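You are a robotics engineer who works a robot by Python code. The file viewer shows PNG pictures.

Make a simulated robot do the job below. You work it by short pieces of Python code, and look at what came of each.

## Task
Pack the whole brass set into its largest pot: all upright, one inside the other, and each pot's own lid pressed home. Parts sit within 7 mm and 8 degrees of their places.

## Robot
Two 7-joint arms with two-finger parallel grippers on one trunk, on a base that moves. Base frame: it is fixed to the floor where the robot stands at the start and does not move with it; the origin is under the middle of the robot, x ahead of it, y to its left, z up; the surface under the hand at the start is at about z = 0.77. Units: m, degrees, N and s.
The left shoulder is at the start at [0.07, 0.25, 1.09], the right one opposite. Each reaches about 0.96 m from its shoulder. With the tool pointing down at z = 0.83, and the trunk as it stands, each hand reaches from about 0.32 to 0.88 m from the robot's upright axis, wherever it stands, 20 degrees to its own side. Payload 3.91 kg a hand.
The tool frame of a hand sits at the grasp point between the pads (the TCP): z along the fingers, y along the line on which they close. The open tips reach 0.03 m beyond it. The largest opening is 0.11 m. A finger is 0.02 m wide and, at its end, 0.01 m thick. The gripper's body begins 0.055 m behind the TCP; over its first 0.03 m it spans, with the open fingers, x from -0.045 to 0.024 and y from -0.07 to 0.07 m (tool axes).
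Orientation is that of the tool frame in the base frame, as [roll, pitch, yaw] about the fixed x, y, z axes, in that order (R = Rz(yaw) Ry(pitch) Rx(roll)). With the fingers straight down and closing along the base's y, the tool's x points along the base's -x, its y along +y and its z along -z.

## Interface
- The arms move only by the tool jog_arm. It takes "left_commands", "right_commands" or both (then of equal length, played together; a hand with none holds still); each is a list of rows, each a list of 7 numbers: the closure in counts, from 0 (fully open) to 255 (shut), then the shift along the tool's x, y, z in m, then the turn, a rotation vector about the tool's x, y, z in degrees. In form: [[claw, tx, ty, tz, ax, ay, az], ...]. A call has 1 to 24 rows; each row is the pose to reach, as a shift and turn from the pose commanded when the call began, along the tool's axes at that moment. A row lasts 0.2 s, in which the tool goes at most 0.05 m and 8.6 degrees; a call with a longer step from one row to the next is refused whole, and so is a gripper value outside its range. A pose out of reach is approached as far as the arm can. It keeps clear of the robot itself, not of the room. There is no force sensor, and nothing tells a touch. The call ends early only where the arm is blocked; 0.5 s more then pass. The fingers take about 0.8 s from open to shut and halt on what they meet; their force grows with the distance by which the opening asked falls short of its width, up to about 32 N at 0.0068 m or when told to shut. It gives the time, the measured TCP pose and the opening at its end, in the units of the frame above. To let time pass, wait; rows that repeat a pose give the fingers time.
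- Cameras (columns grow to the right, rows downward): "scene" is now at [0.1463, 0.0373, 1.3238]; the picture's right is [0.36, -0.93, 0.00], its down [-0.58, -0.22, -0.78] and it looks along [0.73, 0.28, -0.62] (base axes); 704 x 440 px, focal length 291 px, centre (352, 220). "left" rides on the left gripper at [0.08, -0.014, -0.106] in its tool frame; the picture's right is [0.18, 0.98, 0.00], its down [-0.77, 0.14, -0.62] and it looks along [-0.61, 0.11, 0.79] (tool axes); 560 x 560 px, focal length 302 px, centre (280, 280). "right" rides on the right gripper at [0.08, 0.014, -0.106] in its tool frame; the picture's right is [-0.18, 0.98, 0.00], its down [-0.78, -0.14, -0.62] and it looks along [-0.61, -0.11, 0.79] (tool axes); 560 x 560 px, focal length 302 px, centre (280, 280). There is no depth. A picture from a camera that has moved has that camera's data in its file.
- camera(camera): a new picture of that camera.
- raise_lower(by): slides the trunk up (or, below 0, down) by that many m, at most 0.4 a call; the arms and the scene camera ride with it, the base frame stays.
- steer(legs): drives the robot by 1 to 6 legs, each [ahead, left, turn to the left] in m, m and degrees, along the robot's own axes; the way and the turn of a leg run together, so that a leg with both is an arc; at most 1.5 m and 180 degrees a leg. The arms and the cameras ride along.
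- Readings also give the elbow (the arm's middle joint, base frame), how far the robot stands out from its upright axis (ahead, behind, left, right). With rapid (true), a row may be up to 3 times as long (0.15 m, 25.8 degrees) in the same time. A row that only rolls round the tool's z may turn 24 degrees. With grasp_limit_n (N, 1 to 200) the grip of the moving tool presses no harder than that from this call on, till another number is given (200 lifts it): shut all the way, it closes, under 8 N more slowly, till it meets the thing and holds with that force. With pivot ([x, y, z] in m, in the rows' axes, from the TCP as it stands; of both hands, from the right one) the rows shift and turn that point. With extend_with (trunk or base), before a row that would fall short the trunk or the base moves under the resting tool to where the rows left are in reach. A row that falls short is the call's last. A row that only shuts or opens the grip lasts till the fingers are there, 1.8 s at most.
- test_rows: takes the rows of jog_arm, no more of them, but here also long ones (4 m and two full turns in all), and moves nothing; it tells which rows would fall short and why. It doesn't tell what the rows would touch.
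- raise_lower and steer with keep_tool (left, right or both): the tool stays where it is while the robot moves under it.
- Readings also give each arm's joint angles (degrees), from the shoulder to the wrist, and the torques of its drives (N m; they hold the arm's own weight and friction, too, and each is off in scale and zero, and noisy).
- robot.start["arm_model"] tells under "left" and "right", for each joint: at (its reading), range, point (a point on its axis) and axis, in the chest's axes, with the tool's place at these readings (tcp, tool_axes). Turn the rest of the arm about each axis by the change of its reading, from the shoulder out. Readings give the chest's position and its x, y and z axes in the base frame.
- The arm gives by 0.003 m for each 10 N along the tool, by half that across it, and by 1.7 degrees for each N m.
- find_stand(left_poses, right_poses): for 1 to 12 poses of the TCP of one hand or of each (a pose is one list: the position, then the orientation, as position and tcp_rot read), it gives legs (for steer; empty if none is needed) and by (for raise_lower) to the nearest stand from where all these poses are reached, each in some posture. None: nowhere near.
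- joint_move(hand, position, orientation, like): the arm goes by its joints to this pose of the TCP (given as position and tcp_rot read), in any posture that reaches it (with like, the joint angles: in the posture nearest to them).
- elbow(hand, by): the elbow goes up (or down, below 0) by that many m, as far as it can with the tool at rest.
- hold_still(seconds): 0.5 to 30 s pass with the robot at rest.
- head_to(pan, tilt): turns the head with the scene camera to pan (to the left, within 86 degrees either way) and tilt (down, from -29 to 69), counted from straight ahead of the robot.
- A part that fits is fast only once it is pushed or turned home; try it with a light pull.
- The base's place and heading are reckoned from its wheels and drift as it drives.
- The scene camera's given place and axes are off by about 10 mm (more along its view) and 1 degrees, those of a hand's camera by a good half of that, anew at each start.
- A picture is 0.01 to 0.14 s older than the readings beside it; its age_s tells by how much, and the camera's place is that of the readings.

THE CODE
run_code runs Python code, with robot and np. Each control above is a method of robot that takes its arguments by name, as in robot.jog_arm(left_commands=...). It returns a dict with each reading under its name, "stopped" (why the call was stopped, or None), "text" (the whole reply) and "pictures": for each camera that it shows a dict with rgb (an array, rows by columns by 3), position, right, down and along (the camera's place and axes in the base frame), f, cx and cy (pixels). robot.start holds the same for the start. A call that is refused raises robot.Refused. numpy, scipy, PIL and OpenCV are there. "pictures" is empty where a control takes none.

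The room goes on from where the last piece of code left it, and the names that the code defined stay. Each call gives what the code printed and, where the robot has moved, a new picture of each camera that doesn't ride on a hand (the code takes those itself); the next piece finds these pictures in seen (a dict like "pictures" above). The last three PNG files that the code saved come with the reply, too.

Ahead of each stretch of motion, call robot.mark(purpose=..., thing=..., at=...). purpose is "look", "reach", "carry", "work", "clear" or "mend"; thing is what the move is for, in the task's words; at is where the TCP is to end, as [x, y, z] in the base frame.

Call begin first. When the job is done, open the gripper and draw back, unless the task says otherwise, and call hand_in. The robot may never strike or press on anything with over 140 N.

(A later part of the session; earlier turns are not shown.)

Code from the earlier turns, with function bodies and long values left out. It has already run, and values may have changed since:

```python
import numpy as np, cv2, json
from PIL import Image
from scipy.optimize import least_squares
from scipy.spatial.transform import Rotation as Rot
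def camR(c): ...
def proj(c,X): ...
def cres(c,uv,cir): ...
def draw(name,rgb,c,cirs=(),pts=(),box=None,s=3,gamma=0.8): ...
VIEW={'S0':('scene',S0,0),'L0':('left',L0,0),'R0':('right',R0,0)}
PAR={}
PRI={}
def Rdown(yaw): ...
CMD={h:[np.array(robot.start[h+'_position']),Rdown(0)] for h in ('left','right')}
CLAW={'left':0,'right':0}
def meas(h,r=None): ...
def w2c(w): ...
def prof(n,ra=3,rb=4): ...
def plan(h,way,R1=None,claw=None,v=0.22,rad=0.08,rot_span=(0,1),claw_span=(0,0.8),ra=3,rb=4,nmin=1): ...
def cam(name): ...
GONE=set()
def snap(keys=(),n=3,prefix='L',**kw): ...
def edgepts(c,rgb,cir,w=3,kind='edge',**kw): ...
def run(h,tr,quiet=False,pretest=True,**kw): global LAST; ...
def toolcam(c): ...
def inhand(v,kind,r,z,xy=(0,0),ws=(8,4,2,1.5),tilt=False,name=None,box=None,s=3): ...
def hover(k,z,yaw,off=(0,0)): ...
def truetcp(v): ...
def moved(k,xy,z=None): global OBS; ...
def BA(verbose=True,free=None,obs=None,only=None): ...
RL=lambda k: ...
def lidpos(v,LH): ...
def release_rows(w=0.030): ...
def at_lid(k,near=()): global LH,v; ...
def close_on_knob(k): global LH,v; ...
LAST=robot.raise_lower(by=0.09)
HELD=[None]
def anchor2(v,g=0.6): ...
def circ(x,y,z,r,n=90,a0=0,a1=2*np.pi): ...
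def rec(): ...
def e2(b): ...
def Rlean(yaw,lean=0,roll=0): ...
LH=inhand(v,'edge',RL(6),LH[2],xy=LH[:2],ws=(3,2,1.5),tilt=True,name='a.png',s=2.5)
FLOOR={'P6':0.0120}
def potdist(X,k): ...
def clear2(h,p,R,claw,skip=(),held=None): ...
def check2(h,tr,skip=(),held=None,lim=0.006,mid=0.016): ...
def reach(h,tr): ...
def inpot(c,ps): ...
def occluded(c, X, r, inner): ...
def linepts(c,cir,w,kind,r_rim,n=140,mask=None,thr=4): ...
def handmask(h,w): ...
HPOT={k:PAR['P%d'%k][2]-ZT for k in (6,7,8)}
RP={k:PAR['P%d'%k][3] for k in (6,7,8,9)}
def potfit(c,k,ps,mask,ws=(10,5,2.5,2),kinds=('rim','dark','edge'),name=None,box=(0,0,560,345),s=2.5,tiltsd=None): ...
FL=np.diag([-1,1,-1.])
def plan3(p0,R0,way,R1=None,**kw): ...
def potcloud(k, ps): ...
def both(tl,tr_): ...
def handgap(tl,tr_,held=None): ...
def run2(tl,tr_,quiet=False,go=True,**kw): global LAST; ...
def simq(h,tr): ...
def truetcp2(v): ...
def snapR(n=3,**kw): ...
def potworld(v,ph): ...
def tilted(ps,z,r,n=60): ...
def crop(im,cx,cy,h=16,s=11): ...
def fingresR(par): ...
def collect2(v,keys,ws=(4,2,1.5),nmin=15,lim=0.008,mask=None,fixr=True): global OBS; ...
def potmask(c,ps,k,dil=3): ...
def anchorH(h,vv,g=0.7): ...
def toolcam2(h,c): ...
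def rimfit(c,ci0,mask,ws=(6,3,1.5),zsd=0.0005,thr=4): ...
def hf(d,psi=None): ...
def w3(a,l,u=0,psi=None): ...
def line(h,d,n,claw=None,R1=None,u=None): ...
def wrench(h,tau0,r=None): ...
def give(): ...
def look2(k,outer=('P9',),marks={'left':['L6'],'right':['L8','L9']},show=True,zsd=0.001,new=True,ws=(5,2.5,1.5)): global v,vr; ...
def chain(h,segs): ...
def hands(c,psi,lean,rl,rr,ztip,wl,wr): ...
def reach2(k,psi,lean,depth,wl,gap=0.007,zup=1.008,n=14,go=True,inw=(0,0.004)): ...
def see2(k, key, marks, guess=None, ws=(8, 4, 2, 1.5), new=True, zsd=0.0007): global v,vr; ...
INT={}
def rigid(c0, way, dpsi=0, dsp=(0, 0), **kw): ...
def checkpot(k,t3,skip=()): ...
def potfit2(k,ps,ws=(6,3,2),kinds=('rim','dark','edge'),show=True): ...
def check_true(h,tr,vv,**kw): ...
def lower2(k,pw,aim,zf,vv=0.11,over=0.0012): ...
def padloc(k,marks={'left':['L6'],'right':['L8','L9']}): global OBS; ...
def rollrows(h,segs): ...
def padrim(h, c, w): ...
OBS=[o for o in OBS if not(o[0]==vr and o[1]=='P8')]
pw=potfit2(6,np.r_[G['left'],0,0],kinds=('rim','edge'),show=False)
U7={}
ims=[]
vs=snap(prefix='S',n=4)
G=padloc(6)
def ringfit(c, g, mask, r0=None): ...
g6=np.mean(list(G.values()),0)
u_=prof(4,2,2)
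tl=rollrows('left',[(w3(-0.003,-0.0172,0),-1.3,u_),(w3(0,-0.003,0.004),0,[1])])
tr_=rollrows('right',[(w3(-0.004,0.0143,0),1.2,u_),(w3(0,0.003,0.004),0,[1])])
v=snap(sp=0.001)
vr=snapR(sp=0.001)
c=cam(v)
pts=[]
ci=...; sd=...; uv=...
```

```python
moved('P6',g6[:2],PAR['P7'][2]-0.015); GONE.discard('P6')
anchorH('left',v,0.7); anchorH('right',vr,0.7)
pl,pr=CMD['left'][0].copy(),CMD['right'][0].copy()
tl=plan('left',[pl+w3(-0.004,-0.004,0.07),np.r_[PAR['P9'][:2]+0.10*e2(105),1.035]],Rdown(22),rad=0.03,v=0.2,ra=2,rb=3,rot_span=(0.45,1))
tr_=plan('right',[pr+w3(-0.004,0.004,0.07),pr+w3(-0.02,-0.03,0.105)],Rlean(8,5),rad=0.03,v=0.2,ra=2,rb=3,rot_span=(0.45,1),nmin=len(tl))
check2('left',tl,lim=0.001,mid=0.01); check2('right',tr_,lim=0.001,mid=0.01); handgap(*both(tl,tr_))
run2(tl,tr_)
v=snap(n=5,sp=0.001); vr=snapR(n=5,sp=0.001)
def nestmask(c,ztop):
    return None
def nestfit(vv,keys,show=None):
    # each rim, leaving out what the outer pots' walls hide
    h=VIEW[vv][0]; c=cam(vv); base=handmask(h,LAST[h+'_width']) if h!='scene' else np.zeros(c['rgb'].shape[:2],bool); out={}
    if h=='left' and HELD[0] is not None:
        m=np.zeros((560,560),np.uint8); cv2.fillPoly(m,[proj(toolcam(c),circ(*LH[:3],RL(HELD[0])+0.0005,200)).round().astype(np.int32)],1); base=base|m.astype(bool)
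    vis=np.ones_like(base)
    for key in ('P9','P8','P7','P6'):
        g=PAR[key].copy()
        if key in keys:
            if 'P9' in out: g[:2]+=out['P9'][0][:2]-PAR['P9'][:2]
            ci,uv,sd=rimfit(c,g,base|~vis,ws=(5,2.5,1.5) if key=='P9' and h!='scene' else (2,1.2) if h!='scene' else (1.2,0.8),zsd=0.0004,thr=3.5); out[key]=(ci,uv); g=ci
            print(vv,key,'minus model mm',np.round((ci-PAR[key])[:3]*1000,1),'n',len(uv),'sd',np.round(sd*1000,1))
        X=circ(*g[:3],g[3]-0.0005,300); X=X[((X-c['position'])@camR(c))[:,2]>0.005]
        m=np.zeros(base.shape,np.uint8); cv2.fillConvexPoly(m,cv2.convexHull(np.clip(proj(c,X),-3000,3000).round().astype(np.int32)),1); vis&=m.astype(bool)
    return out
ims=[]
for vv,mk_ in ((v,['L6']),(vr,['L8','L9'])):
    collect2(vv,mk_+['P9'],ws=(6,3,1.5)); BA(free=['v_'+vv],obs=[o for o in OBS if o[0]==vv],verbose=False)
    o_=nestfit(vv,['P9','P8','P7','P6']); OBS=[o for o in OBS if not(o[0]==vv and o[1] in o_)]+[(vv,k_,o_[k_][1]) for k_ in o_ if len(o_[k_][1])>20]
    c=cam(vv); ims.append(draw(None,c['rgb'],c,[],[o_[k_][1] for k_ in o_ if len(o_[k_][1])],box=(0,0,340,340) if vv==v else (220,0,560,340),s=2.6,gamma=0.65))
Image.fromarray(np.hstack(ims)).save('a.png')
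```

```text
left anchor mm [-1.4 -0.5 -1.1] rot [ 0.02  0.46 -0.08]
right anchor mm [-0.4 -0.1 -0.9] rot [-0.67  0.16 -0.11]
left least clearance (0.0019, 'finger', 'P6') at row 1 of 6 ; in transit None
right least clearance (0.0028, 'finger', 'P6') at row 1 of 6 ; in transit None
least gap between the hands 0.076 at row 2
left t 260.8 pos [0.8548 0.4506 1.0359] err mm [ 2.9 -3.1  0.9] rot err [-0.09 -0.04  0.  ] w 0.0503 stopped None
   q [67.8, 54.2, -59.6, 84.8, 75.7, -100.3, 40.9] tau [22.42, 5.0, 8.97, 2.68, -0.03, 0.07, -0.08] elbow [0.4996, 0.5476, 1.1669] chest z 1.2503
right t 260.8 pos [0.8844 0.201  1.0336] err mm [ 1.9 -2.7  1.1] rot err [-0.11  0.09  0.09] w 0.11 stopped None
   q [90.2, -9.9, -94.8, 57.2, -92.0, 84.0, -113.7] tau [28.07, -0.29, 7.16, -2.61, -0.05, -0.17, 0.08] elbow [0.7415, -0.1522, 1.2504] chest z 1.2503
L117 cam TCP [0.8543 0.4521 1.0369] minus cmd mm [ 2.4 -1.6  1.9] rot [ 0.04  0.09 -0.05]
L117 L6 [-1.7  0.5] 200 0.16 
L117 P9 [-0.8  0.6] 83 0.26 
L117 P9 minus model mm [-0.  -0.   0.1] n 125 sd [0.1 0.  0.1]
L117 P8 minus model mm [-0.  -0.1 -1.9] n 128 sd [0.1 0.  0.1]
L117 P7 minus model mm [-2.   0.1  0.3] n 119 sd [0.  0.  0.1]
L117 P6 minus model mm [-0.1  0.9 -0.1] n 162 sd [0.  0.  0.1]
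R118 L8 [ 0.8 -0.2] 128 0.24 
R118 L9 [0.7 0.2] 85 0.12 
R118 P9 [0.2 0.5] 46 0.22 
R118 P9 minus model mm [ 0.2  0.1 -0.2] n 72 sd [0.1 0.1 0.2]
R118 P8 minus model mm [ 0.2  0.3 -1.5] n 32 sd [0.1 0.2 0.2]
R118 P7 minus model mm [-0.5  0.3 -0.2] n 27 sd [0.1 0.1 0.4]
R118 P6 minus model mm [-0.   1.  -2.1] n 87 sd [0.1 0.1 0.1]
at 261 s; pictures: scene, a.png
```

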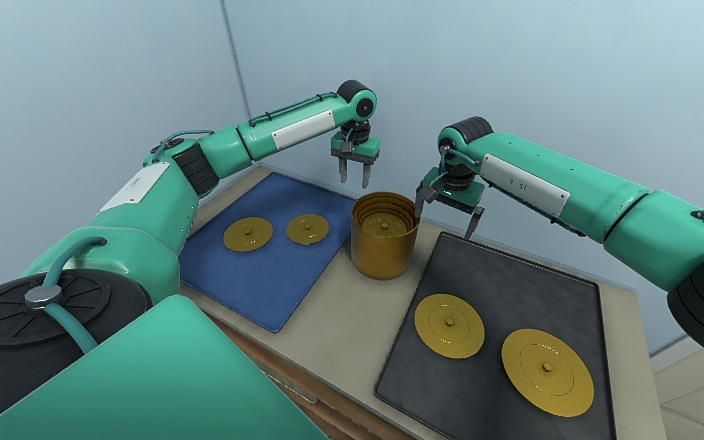

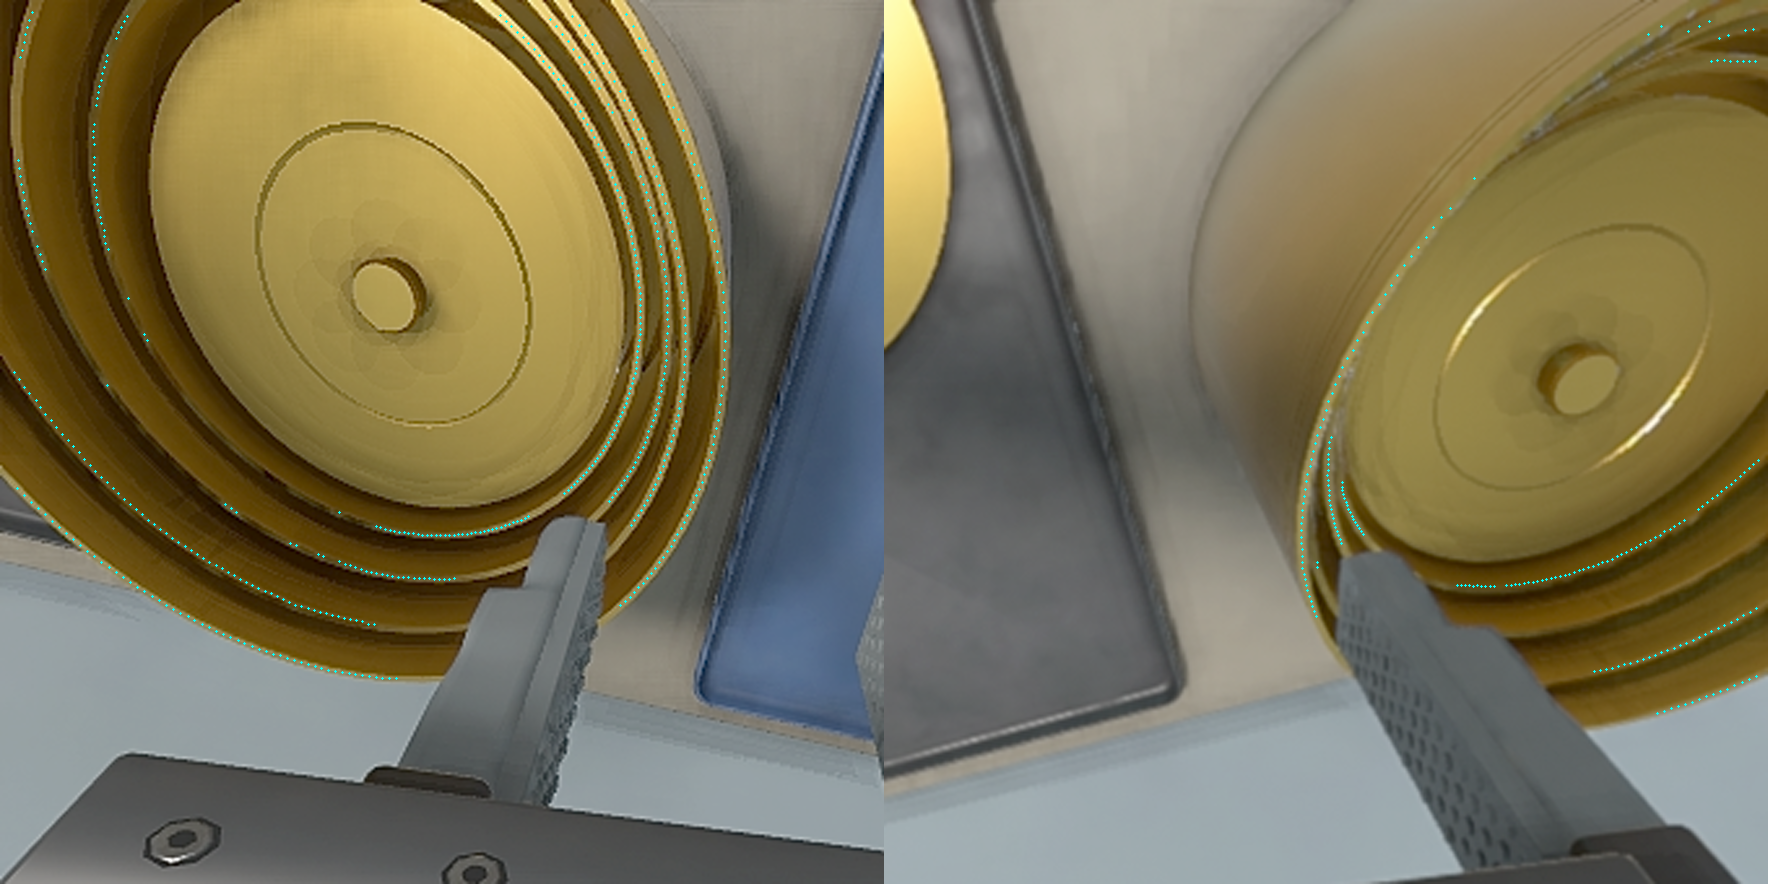

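```python
C_={vv:cam(vv) for vv in (v,vr)}; NEST={}
for i,key in enumerate(('P9','P8','P7','P6')):
    ob=[o for o in OBS if o[0] in C_ and o[1]==key]; z=PAR['P9'][2]-0.015*i; r=PAR[key][3]
    f=lambda p,zz=z,rr=r: np.concatenate([cres(C_[o[0]],o[2],(p[0],p[1],zz if len(p)<3 else p[2],rr)) for o in ob])
    s2=least_squares(f,PAR[key][:2],loss='cauchy',f_scale=0.4,x_scale=0.001); s3=least_squares(f,np.r_[PAR[key][:2],z],loss='cauchy',f_scale=0.4,x_scale=0.001)
    NEST[key]=s3.x; print(key,'r',r.round(4),'z fixed',np.round((s2.x-PAR['P9'][:2])*1000,1),np.median(np.abs(s2.fun)).round(2),'| z free',np.round((s3.x-np.r_[PAR['P9'][:2],z])*1000,1),np.median(np.abs(s3.fun)).round(2))
c=C_[v]; ci=np.r_[NEST['P6'][:2],PAR['P9'][2]-0.057,RL(5)]
for w in (5,2,1.5):
    uv=edgepts(c,c['rgb'],ci,w,n=200,mask=handmask('left',0.05),thr=8,mode='R'); so=least_squares(lambda p: cres(c,uv,(*p,RL(5))),ci[:3],loss='cauchy',f_scale=0.4,x_scale=0.001); ci[:3]=so.x
print('lid 5 top minus P9 rim centre',np.round((ci[:3]-PAR['P9'][:3])*1000,1),len(uv))
```

```text
P9 r 0.0912 z fixed [0. 0.] 0.1 | z free [0. 0. 0.] 0.1
P8 r 0.0835 z fixed [-0.3 -1.9] 0.56 | z free [ 1.1 -1.3 -1.8] 0.2
P7 r 0.076 z fixed [-1.8 -0.5] 0.19 | z free [-1.9 -0.5  0.2] 0.12
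P6 r 0.0686 z fixed [-1.5 -1.2] 0.13 | z free [-1.5 -1.3 -0.4] 0.21
lid 5 top minus P9 rim centre [ -0.4  -0.5 -56.7] 173
at 261 s; pictures: none, as the robot has not moved
```

```python
for key,d,i in (('P8',(0.9,-1.4),1),('P7',(-1.7,-0.6),2),('P6',(-1.5,-1.25),3)):
    OBS=[o for o in OBS if o[1]!=key]; PAR[key]=np.r_[PAR['P9'][:2]+np.array(d)/1000,PAR['P9'][2]-0.015*i,0.0911-0.0075*i]; PRI[key]=(PAR[key].copy(),np.array([.0007,.0007,.0003,.0001]))
anchorH('left',v,0.7); HELD[0]=None
tgt=hover('L6',PAR['zl'][0]+0.0325,50,(-0.0005,0))
tl=plan('left',[np.r_[tgt[:2],1.02],tgt],Rdown(50),claw=w2c(0.034),claw_span=(0.1,0.6),rad=0.13,v=0.245,rot_span=(0,0.8),rb=5,ra=2)
tr_=plan('right',[(0.80,-0.05,1.08),(0.66,-0.48,1.08)],Rdown(-5),rad=0.2,v=0.248,ra=2,rb=3)
check2('left',tl); check2('right',tr_); handgap(*both(tl,tr_)); simq('right',tr_); print(len(tl),len(tr_))
if len(tl)<len(tr_): tl=plan('left',[np.r_[tgt[:2],1.02],tgt],Rdown(50),claw=w2c(0.034),claw_span=(0.1,0.6),rad=0.13,v=0.245,rot_span=(0,0.8),rb=5,ra=2,nmin=len(tr_))
robot.mark(purpose="reach",thing="lid 6",at=[float(x) for x in tgt])
run2(tl,tr_); at_lid(6,['L7'])
```

```text
left anchor mm [ 1.7 -0.3  1.4] rot [0.07 0.04 0.02]
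left least clearance (0.0539, 'finger', 'P9') at row 2 of 10 ; in transit (0.0539, 'finger', 'P9')
right least clearance (0.055, 'finger', 'P9') at row 1 of 17 ; in transit (0.055, 'finger', 'P9')
least gap between the hands 0.149 at row 1
right [ 94.  26. -94. 106. -90.  87. -97.] 0.0 [ 0.75 -0.4   1.28]
right [  97.   72.  -94.  133.  -88.   90. -111.] 0.0 [ 0.55 -0.64  1.27]
right [  98.  102.  -94.  132.  -88.   94. -138.] 0.0 [ 0.35 -0.69  1.24]
10 17
left t 265.4 pos [0.7896 0.6005 0.8108] err mm [ 1.1 -2.3 -1. ] rot err [ 0.06  0.08 -0.1 ] w 0.0342 stopped None
   q [48.7, 59.2, -62.3, 65.7, 75.2, -73.8, 46.4] tau [19.3, 12.11, 8.19, 2.74, 0.08, -0.02, -0.03] elbow [0.4336, 0.5613, 1.1136] chest z 1.2495
right t 265.4 pos [ 0.6597 -0.4827  1.0818] err mm [-0.3 -2.7  1.8] rot err [-0.07  0.31 -0.1 ] w 0.11 stopped None
   q [95.4, 101.9, -90.2, 131.7, -87.4, 94.7, -138.2] tau [3.69, -2.27, 7.18, -1.38, 0.01, -0.24, 0.15] elbow [0.3504, -0.6882, 1.2438] chest z 1.2495
L119 cam TCP [0.7904 0.601  0.811 ] minus cmd mm [ 1.9 -1.9 -0.8] rot [-0.11  0.26 -0.35]
in hand (ahead, left, up) mm [ -0.4  -0.8 -32.3] n 141 rms 0.16 | with tilt: [ -0.4  -0.8 -32.3] tilt deg [-0.2 -0.2] +- [0.1 0.1] rms 0.11
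L119 L6 [ 0.1 -1.1  0.  -0.3] 112 0.11 
L119 L7 [ 1.6 -1.3  0.  -0.5] 42 0.16
at 265 s; pictures: scene, a.png
```

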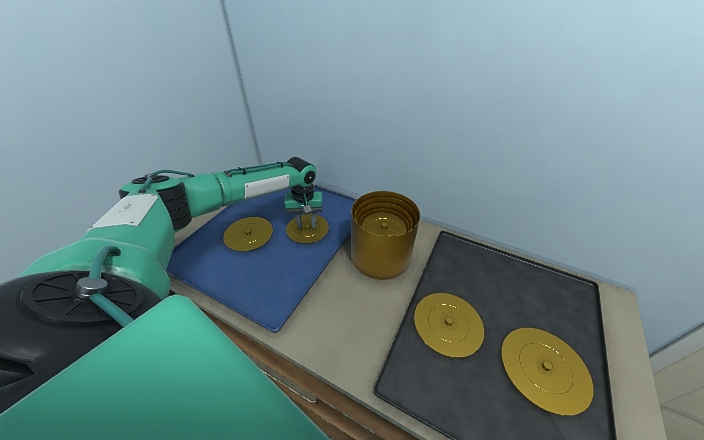

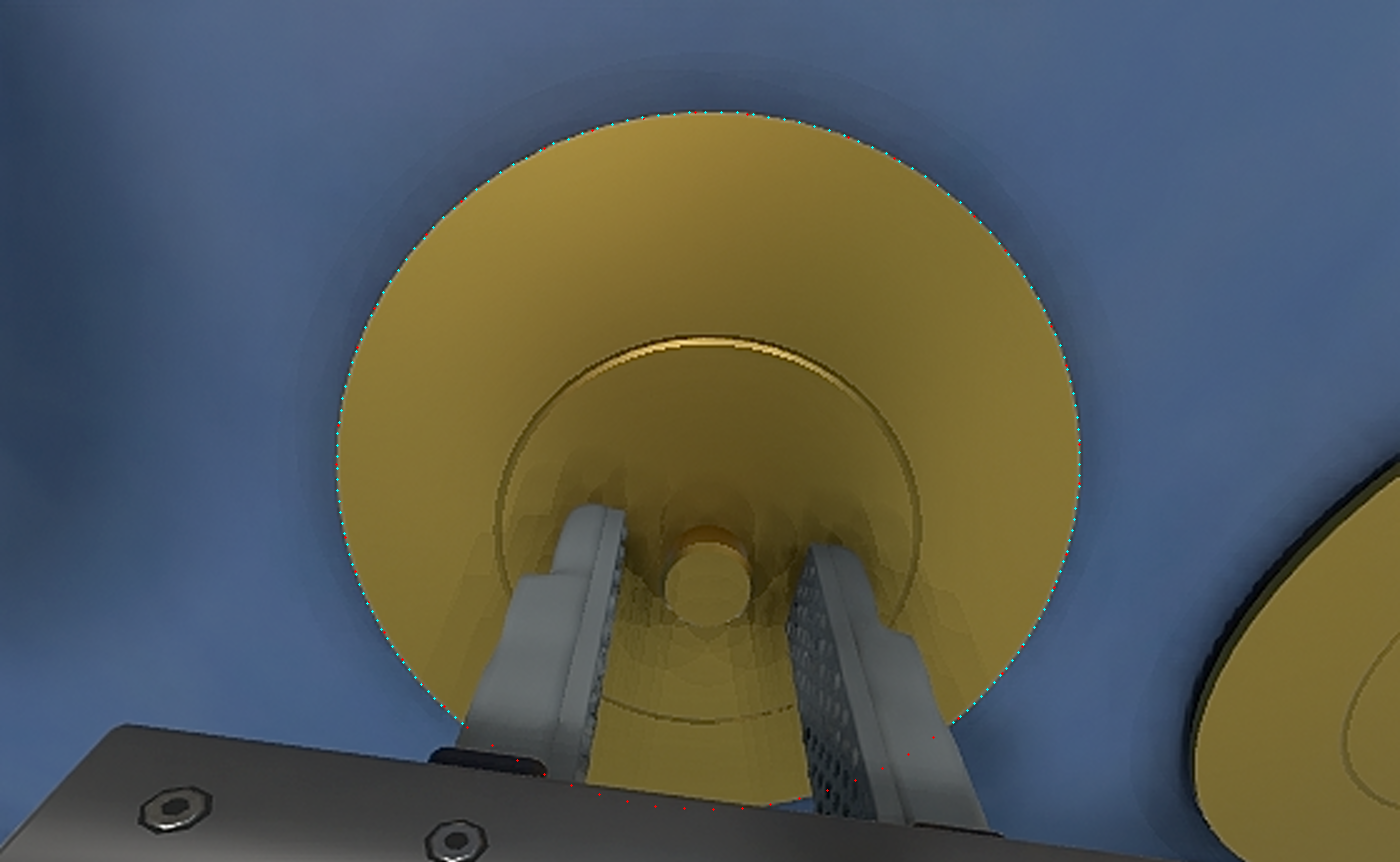

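```python
close_on_knob(6); HELD[0]=6
def lidcloud(k): return np.r_[circ(LH[0],LH[1],LH[2],RL(k),90),circ(LH[0],LH[1],LH[2]-0.004,RL(k),90)]@FL
def nestloc(k,marks=(),s=2.6):
    global v,LH,OBS
    v=snap(n=4,sp=0.001); LH=inhand(v,'edge',RL(k),LH[2],xy=LH[:2],ws=(3,2,1.5),tilt=True)
    m=np.zeros((560,560),np.uint8); cv2.fillPoly(m,[proj(toolcam(VIEW[v][1]),circ(*LH[:3],RL(k)+0.0005,200)).round().astype(np.int32)],1)
    if marks: collect2(v,list(marks),ws=(6,3,1.5),mask=m.astype(bool))
    c=cam(v); uv=np.zeros((0,2))
    if k<9:
        ci,uv,sd=rimfit(c,PAR['P9'],handmask('left',0.016)|m.astype(bool),ws=(10,5,2.5,1.5),zsd=0.002,thr=3.5); print('P9 raw shift',np.round((ci-PAR['P9'])[:3]*1000,1),len(uv))
        if len(uv)>15: OBS.append((v,'P9',uv))
    if any(o[0]==v for o in OBS): BA(free=['v_'+v],obs=[o for o in OBS if o[0]==v],verbose=False)
    c=cam(v); o_=nestfit(v,['P%d'%j for j in range(8,k,-1)])
    d=lidpos(v,LH)-PAR['P%d'%k][:3]; print('lid top centre minus rim centre mm',np.round(d*1000,1),'give mm',np.round((truetcp(v)[0]-CMD['left'][0])*1000,1),'hand tilt',np.degrees(Rot.from_matrix(truetcp(v)[1]@CMD['left'][1].T).as_rotvec()).round(2))
    draw('a.png',c['rgb'],c,[],[p for p in [uv]+[o_[k_][1] for k_ in o_] if len(p)]+[o[2] for o in OBS if o[0]==v and o[1][0]=='L'],box=(0,0,560,345),s=s,gamma=0.65)
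    return d
def to_nest(k,yaw,way,rad,ztop,marks=(),span=(0.1,0.8)):
    tgt=hover('P%d'%k,ztop-LH[2],yaw,LH[:2])
    tr=plan('left',list(way)+[np.r_[tgt[:2],1.03],tgt],Rdown(yaw),rad=list(rad)+[0.035],v=0.245,rot_span=span,ra=2,rb=5)
    check2('left',tr,held=lidcloud(k),lim=0.005,mid=0.014); reach('left',tr)
    robot.mark(purpose="carry",thing="lid %d"%k,at=[float(x) for x in np.r_[tgt[:2],PAR['P%d'%k][2]+0.035]])
    run('left',tr); return nestloc(k,marks)
p0=CMD['left'][0].copy()
to_nest(6,35,[np.r_[p0[:2]+[0.003,-0.012],1.03]],[0.085],0.931,['L7'])
```

```text
anchor shift mm [-0.5  0.5 -0.1] rot [-0.06  0.31  0.07]
L120 cam TCP [0.7899 0.601  0.812 ] minus cmd mm [ 1.3 -2.   0.3] rot [ 0.09  0.43 -0.45]
in hand (ahead, left, up) mm [ -0.1  -0.1 -32.2] n 150 rms 0.20 | with tilt: [ -0.2   0.1 -32.3] tilt deg [-0.2 -0.4] +- [0.1 0.1] rms 0.11
width 0.0159
left least clearance (0.0091, 'held', 'P7') at row 14 of 14 ; in transit (0.0298, 'held', 'P9')
left 14 rows: every row is in reach
left t 269.5 pos [0.8788 0.3541 0.9631] err mm [ 2.4 -1.8 -0.1] rot err [ 0.08  0.06 -0.1 ] w 0.0159 stopped None
   q [63.5, 44.8, -62.8, 84.7, 70.8, -95.7, 62.5] tau [23.77, 5.34, 9.55, 3.89, -0.02, 0.05, 0.04] elbow [0.539, 0.5077, 1.1269] chest z 1.2481
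L121 cam TCP [0.8789 0.3538 0.9622] minus cmd mm [ 2.5 -2.2 -1.1] rot [ 0.03  0.35 -0.32]
in hand (ahead, left, up) mm [ -0.1  -0.1 -32.2] n 150 rms 0.20 | with tilt: [ -0.2   0.  -32.2] tilt deg [-0.2 -0.3] +- [0.1 0.1] rms 0.13
P9 raw shift [-0.3  0.7  0.1] 141
L121 P8 minus model mm [-0.1 -0.4 -0.1] n 129 sd [0. 0. 0.]
L121 P7 minus model mm [0.  0.1 0.1] n 47 sd [0.1 0.  0.2]
lid top centre minus rim centre mm [ 1.  -1.2 26.2] give mm [ 1.2 -1.2 -1.2] hand tilt [ 0.04  0.35 -0.19]
at 269 s; pictures: scene, a.png
```

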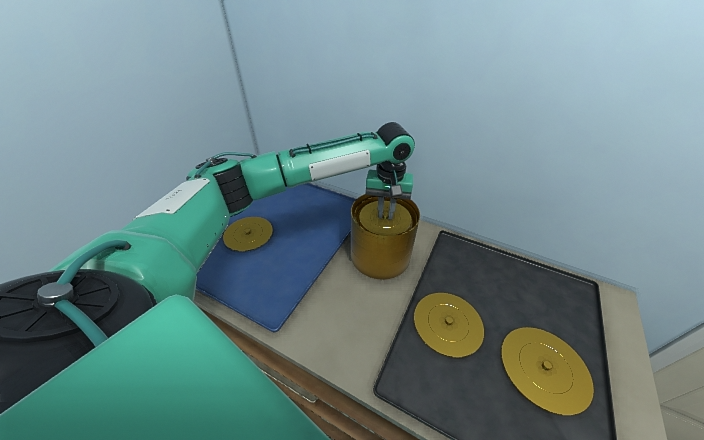

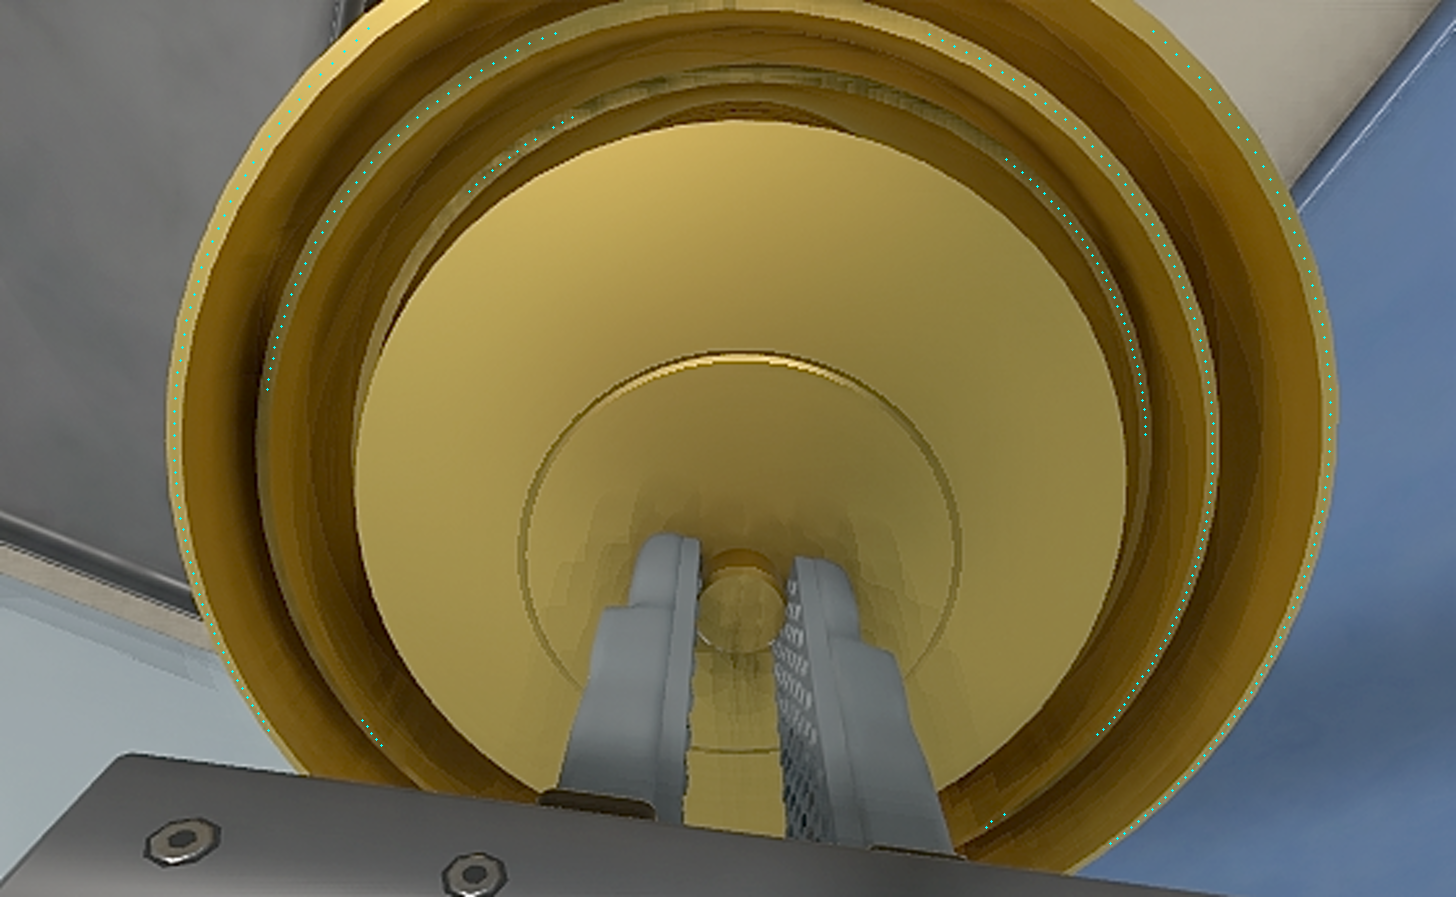

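```python
def set_on2(k,yaw,marks=(),g=0.8,mid=(0,0)):
    global FREE
    FREE=(LAST['left_position'][2]-CMD['left'][0][2],np.array(LAST['left_joint torques']))
    anchor2(v,g); zs=PAR['P%d'%k][2]+0.0028-LH[2]
    tgt=hover('P%d'%k,zs-0.002,yaw,LH[:2]); p0=CMD['left'][0]
    tr=plan('left',[np.r_[tgt[:2]+mid,zs+0.7*(p0[2]-zs)],tgt],Rdown(yaw),v=0.07,rad=0.006,rb=4,ra=2)
    check2('left',tr,held=lidcloud(k),skip=['P%d'%k],lim=0.001); run('left',tr); return nestloc(k,marks)
d=set_on2(6,35)
```

```text
anchor shift mm [ 1.2 -1.2 -1.2] rot [ 0.04  0.35 -0.19]
left least clearance (0.0037, 'held', 'P7') at row 1 of 3 ; in transit None
left t 270.3 pos [0.8776 0.3549 0.9391] err mm [ 1.2 -1.   2.4] rot err [-0.06  0.08 -0.1 ] w 0.0159 stopped None
   q [61.6, 44.6, -63.1, 83.8, 69.7, -93.5, 61.8] tau [21.13, 4.54, 7.75, 3.1, 0.2, -0.14, -0.07] elbow [0.5377, 0.5042, 1.1133] chest z 1.2479
L122 cam TCP [0.8778 0.3546 0.9396] minus cmd mm [ 1.4 -1.4  2.9] rot [ 0.02  0.31 -0.29]
in hand (ahead, left, up) mm [ -0.1  -0.  -32.2] n 149 rms 0.19 | with tilt: [ -0.1   0.1 -32.3] tilt deg [-0.2 -0.3] +- [0.1 0.1] rms 0.13
P9 raw shift [-0.2  0.1  0.8] 98
L122 P8 minus model mm [-0.  -0.4  0. ] n 99 sd [0. 0. 0.]
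L122 P7 minus model mm [-0.   0.1 -0. ] n 100 sd [0.  0.  0.1]
lid top centre minus rim centre mm [-0.2  0.3  2.9] give mm [0.  0.3 2.1] hand tilt [-0.    0.32 -0.14]
at 270 s; pictures: scene, a.png
```

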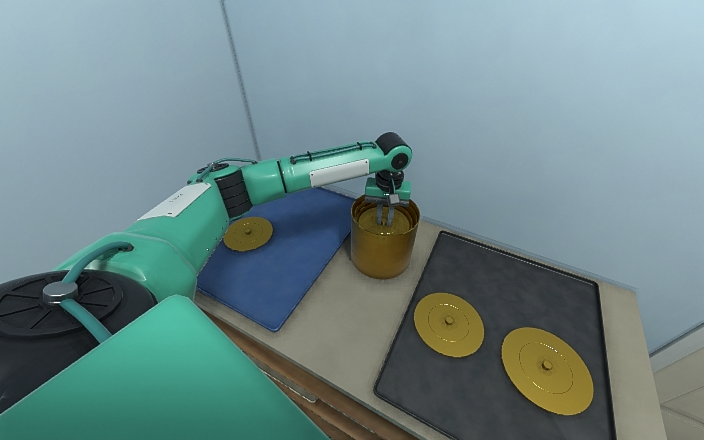

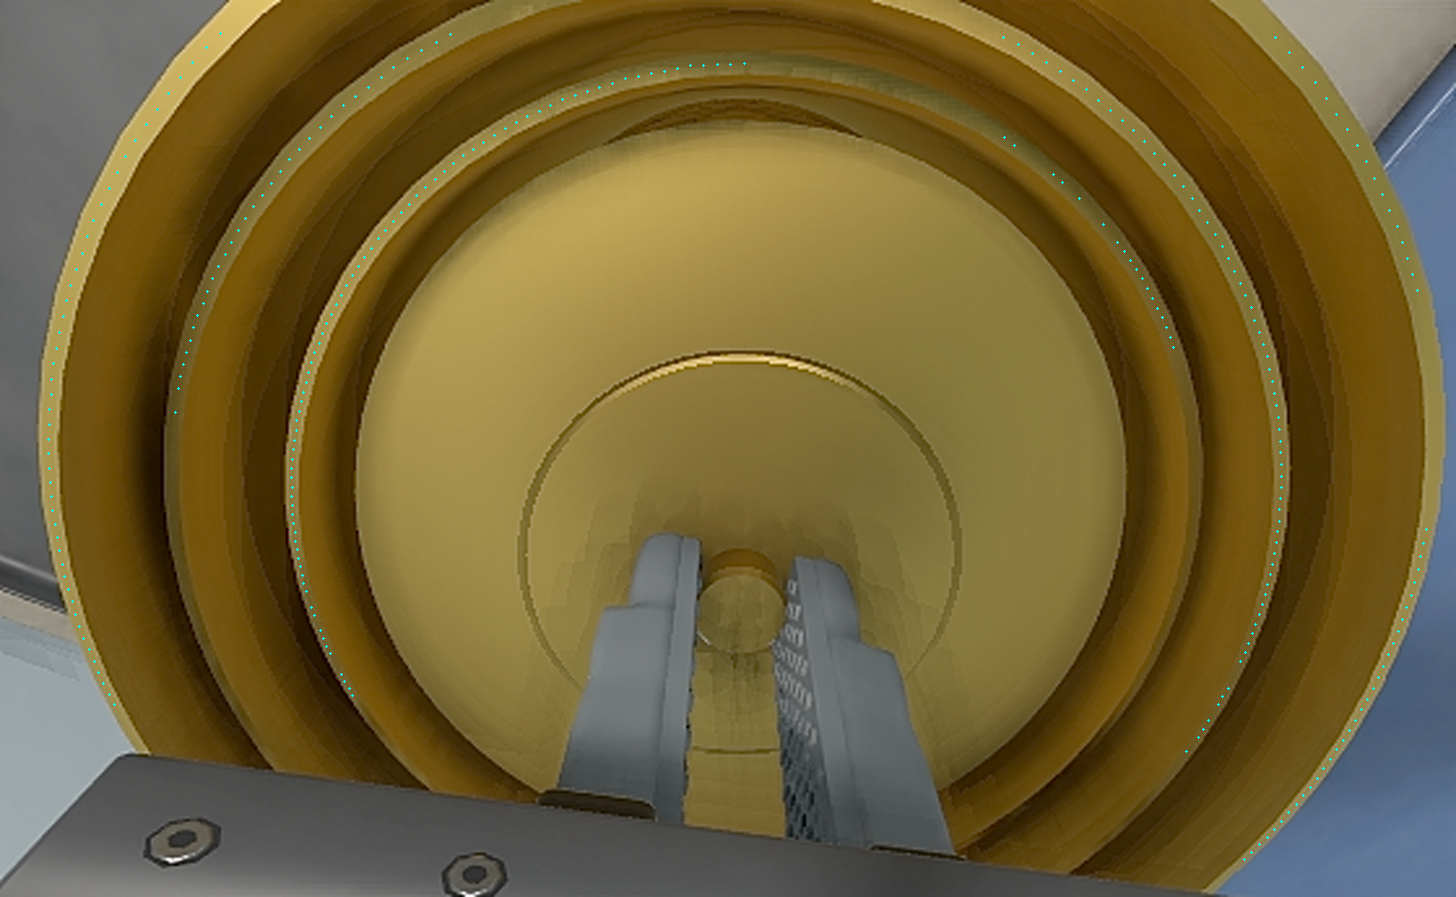

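```python
def press_try(k,d=0.016,up=0.002,marks=()):
    global Z0M,ZC0
    p0=CMD['left'][0].copy(); R=CMD['left'][1]; Z0M=LAST['left_position'][2]; at=lambda z: np.r_[p0[:2],z]
    robot.mark(purpose="work",thing="lid %d"%k,at=[float(x) for x in truetcp(v)[0]])
    run('left',[(255,p0-[0,0,d*t],R) for t in (0.35,0.7,1)],quiet=True)
    print('press: force by torques',wrench('left',FREE[1])[0],'sank mm',round((Z0M-LAST['left_position'][2])*1000,1),'give',round((LAST['left_position'][2]-CMD['left'][0][2])*1000,1))
    ZC0=Z0M-(FREE[0]+0.0004)
    run('left',[(255,at(ZC0-0.008),R),(255,at(ZC0-0.001),R),(255,at(ZC0+up),R)],quiet=True)
    print('pull: asked up mm',up*1000,'rose mm',round((LAST['left_position'][2]-Z0M)*1000,1),'force by torques',wrench('left',FREE[1])[0],'dtau',(np.array(LAST['left_joint torques'])-FREE[1]).round(1))
    return nestloc(k,marks)
d=press_try(6)
```

```text
press: force by torques [  3.2  -3.  -35. ] sank mm -1.3 give 19.7
pull: asked up mm 2.0 rose mm 1.5 force by torques [-4.3  0.6  2.5] dtau [-0.1  0.4  0.2  0.8  0.5 -0.7 -0. ]
L123 cam TCP [0.8789 0.3531 0.9389] minus cmd mm [ 2.6 -2.8 -1.9] rot [ 0.08  0.03 -0.22]
in hand (ahead, left, up) mm [ -0.1   0.1 -32.1] n 141 rms 0.13 | with tilt: [ -0.1   0.1 -32.1] tilt deg [-0.1  0. ] +- [0.1 0.1] rms 0.13
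P9 raw shift [ 1.  -0.7  0.2] 96
L123 P8 minus model mm [-0.  -0.4  0.1] n 98 sd [0. 0. 0.]
L123 P7 minus model mm [-0.1  0.  -0.1] n 94 sd [0.  0.  0.1]
lid top centre minus rim centre mm [-0.1 -0.2  2.9] give mm [ 0.1 -0.4 -2.1] hand tilt [ 0.08  0.07 -0.06]
at 272 s; pictures: scene, a.png
```

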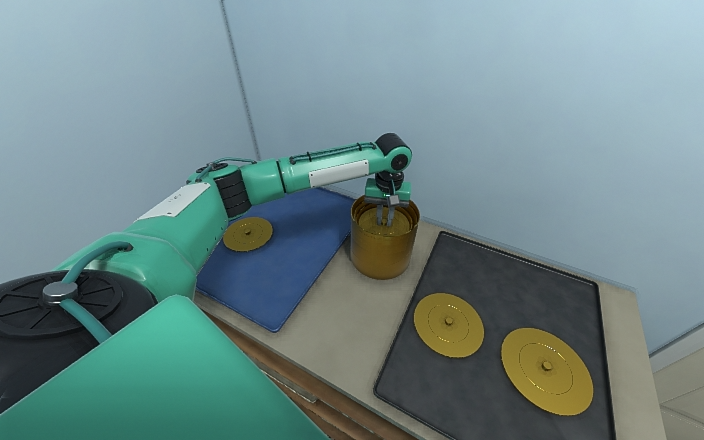

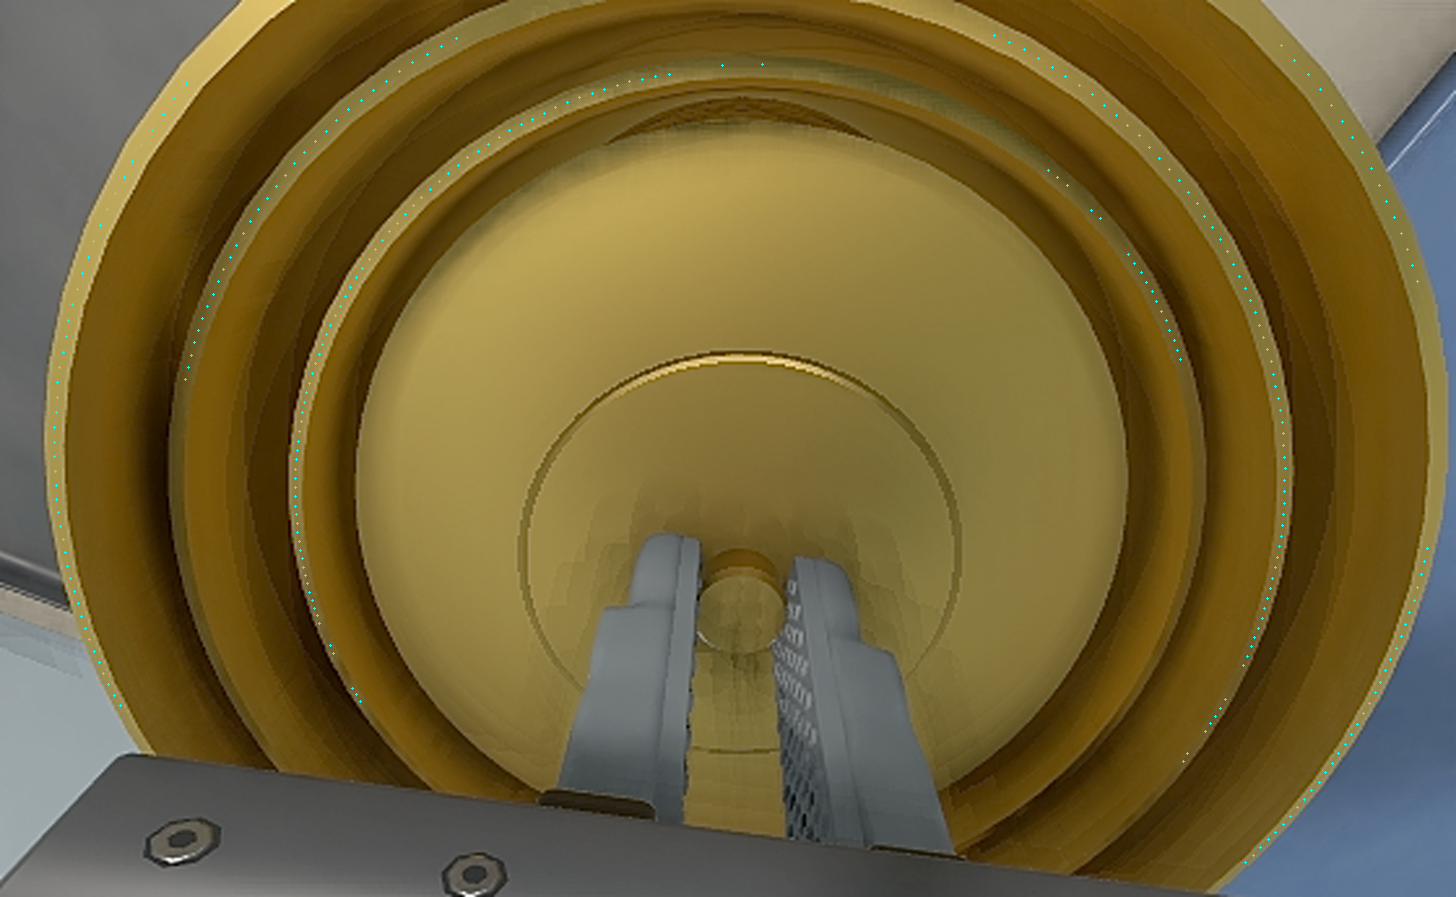

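```python
def more(k,dz,marks=()):
    p0,R=CMD['left']; run('left',[(255,p0+[0,0,dz],R)],quiet=True)
    print('reading rose mm',round((LAST['left_position'][2]-Z0M)*1000,1),'force by torques',wrench('left',FREE[1])[0],'dtau',(np.array(LAST['left_joint torques'])-FREE[1]).round(1))
    return nestloc(k,marks)
d=more(6,0.0015)
```

```text
reading rose mm 1.5 force by torques [-1.6  0.4  9.3] dtau [ 4.9  0.5  2.7  1.2  0.2 -0.5 -0.1]
L124 cam TCP [0.8785 0.3531 0.939 ] minus cmd mm [ 2.2 -2.8 -3.4] rot [ 0.06  0.18 -0.29]
in hand (ahead, left, up) mm [ -0.1   0.  -32.1] n 131 rms 0.16 | with tilt: [ -0.1   0.1 -32.1] tilt deg [-0.2 -0.1] +- [0.1 0.1] rms 0.14
P9 raw shift [ 0.9 -0.7  0.2] 101
L124 P8 minus model mm [-0.  -0.4  0.1] n 99 sd [0. 0. 0.]
L124 P7 minus model mm [-0.   0.  -0.1] n 91 sd [0.  0.  0.1]
lid top centre minus rim centre mm [-0.4 -0.3  3. ] give mm [-0.3 -0.4 -3.5] hand tilt [ 0.05  0.21 -0.13]
at 272 s; pictures: scene, a.png
```

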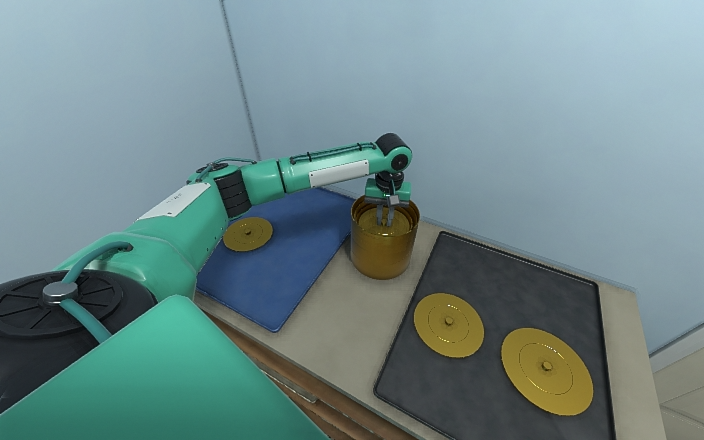

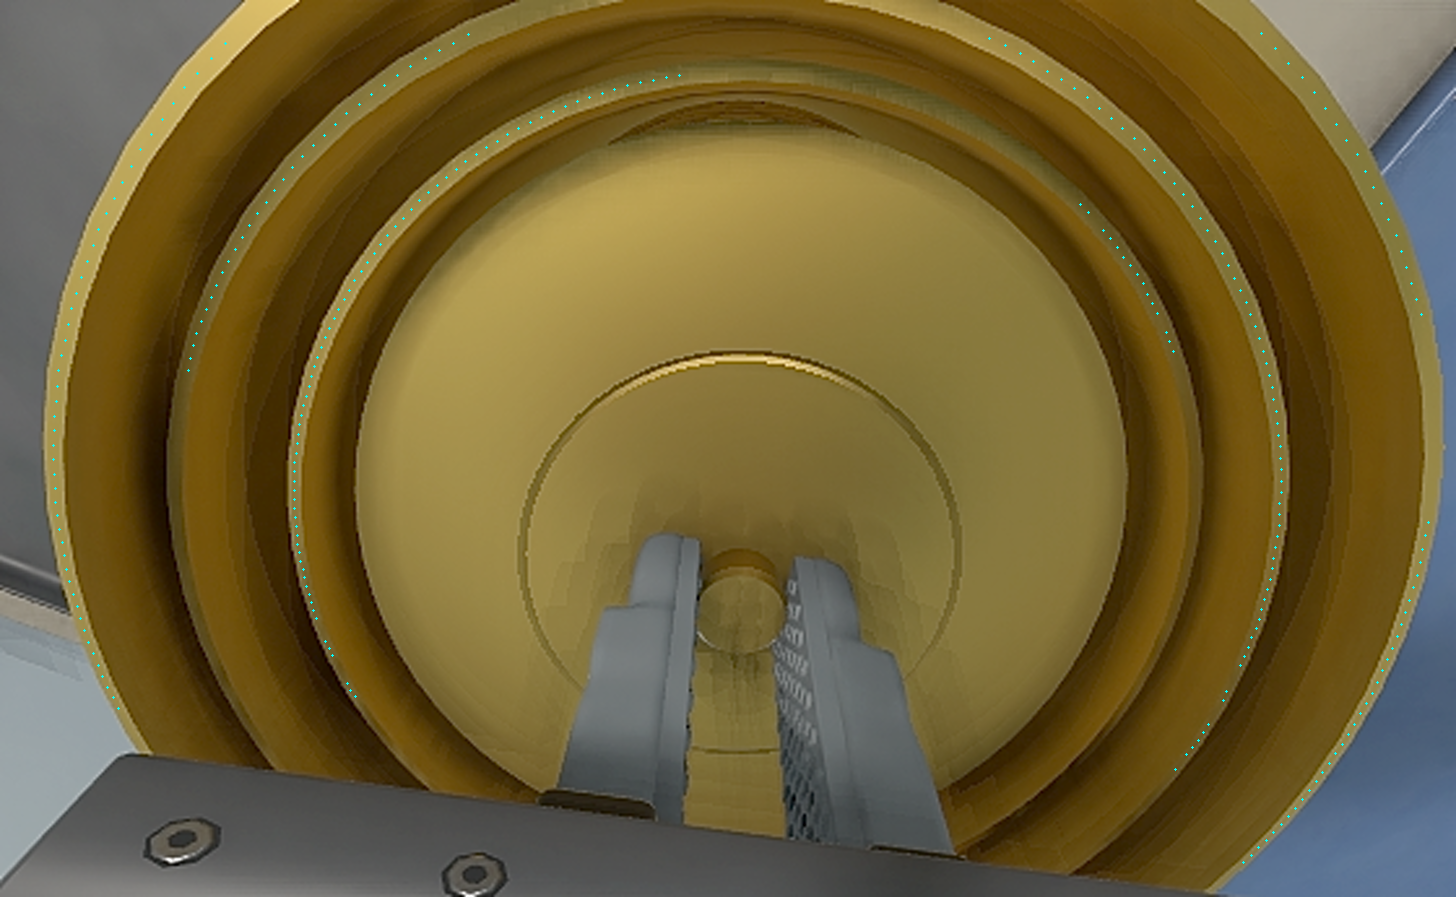

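```python
def fetch2(k,yaw,way,rad,near,span=(0.2,0.85)):
    anchor2(v,0.7); CMD['left'][0][2]+=0.003     # the arm rises by its give when the knob is let go
    HELD[0]=None; FLOOR.clear(); FLOOR['P%d'%(k-1)]=-0.0028
    c0=CLAW['left']; CLAW['left']=w2c(0.03); p0=CMD['left'][0].copy()
    try:
        tgt=hover('L%d'%k,PAR['zl'][0]+0.0327,yaw,(-0.0005,0))
        tr=plan('left',[np.r_[p0[:2],1.025]]+list(way)+[tgt+[0,0,0.085],tgt],Rdown(yaw),claw=w2c(0.034),claw_span=(0.3,0.7),rad=[0.045]+list(rad)+[0.06],v=0.245,rot_span=span,rb=5,ra=2)
        check2('left',tr,skip=['P%d'%j for j in range(6,k)],mid=0.02); reach('left',tr); simq('left',tr)
    finally: CLAW['left']=c0
    robot.mark(purpose="clear",thing="lid %d"%(k-1),at=[float(x) for x in p0])
    run('left',release_rows(),quiet=True)
    robot.mark(purpose="reach",thing="lid %d"%k,at=[float(x) for x in tgt])
    run('left',tr); at_lid(k,near)
OBS=[o for o in OBS if o[1]!='L6']
fetch2(7,55,[(0.77,0.52,1.01)],[0.1],[])
vs=snap(prefix='S',n=4); c=cam(vs); draw('c.png',c['rgb'],c,[],box=(335,175,435,285),s=8,gamma=0.65);
```

```text
anchor shift mm [-0.3 -0.4 -3.5] rot [ 0.05  0.21 -0.13]
left least clearance (0.0371, 'finger', 'P9') at row 5 of 16 ; in transit (0.0371, 'finger', 'P9')
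left 16 rows: every row is in reach
left [ 60.  66. -58.  92.  78. -94.  57.] 0.0 [0.42 0.58 1.17]
left [ 45.  83. -60.  81.  87. -74.  44.] 0.0 [0.31 0.6  1.21]
left [ 38.  77. -64.  69.  90. -62.  37.] 0.0001 [0.33 0.6  1.17]
left t 276.8 pos [0.6338 0.7192 0.8133] err mm [-1.4 -0.7  1.3] rot err [-0.21  0.39  0.2 ] w 0.0339 stopped None
   q [39.0, 78.3, -65.9, 69.9, 90.3, -62.5, 37.7] tau [11.38, 18.52, 7.58, 0.2, -0.03, 0.11, -0.06] elbow [0.3271, 0.6014, 1.1782] chest z 1.2491
L125 cam TCP [0.6341 0.7204 0.8122] minus cmd mm [-1.1  0.5  0.2] rot [-0.21  0.57  0.12]
in hand (ahead, left, up) mm [  1.8  -3.9 -33.8] n 139 rms 0.26 | with tilt: [  1.7  -3.7 -33.8] tilt deg [-0.3 -0.5] +- [0.1 0.1] rms 0.12
L125 L7 [ 0.1  0.7  0.  -0.5] 111 0.12
at 277 s; pictures: scene, a.png, c.png
```

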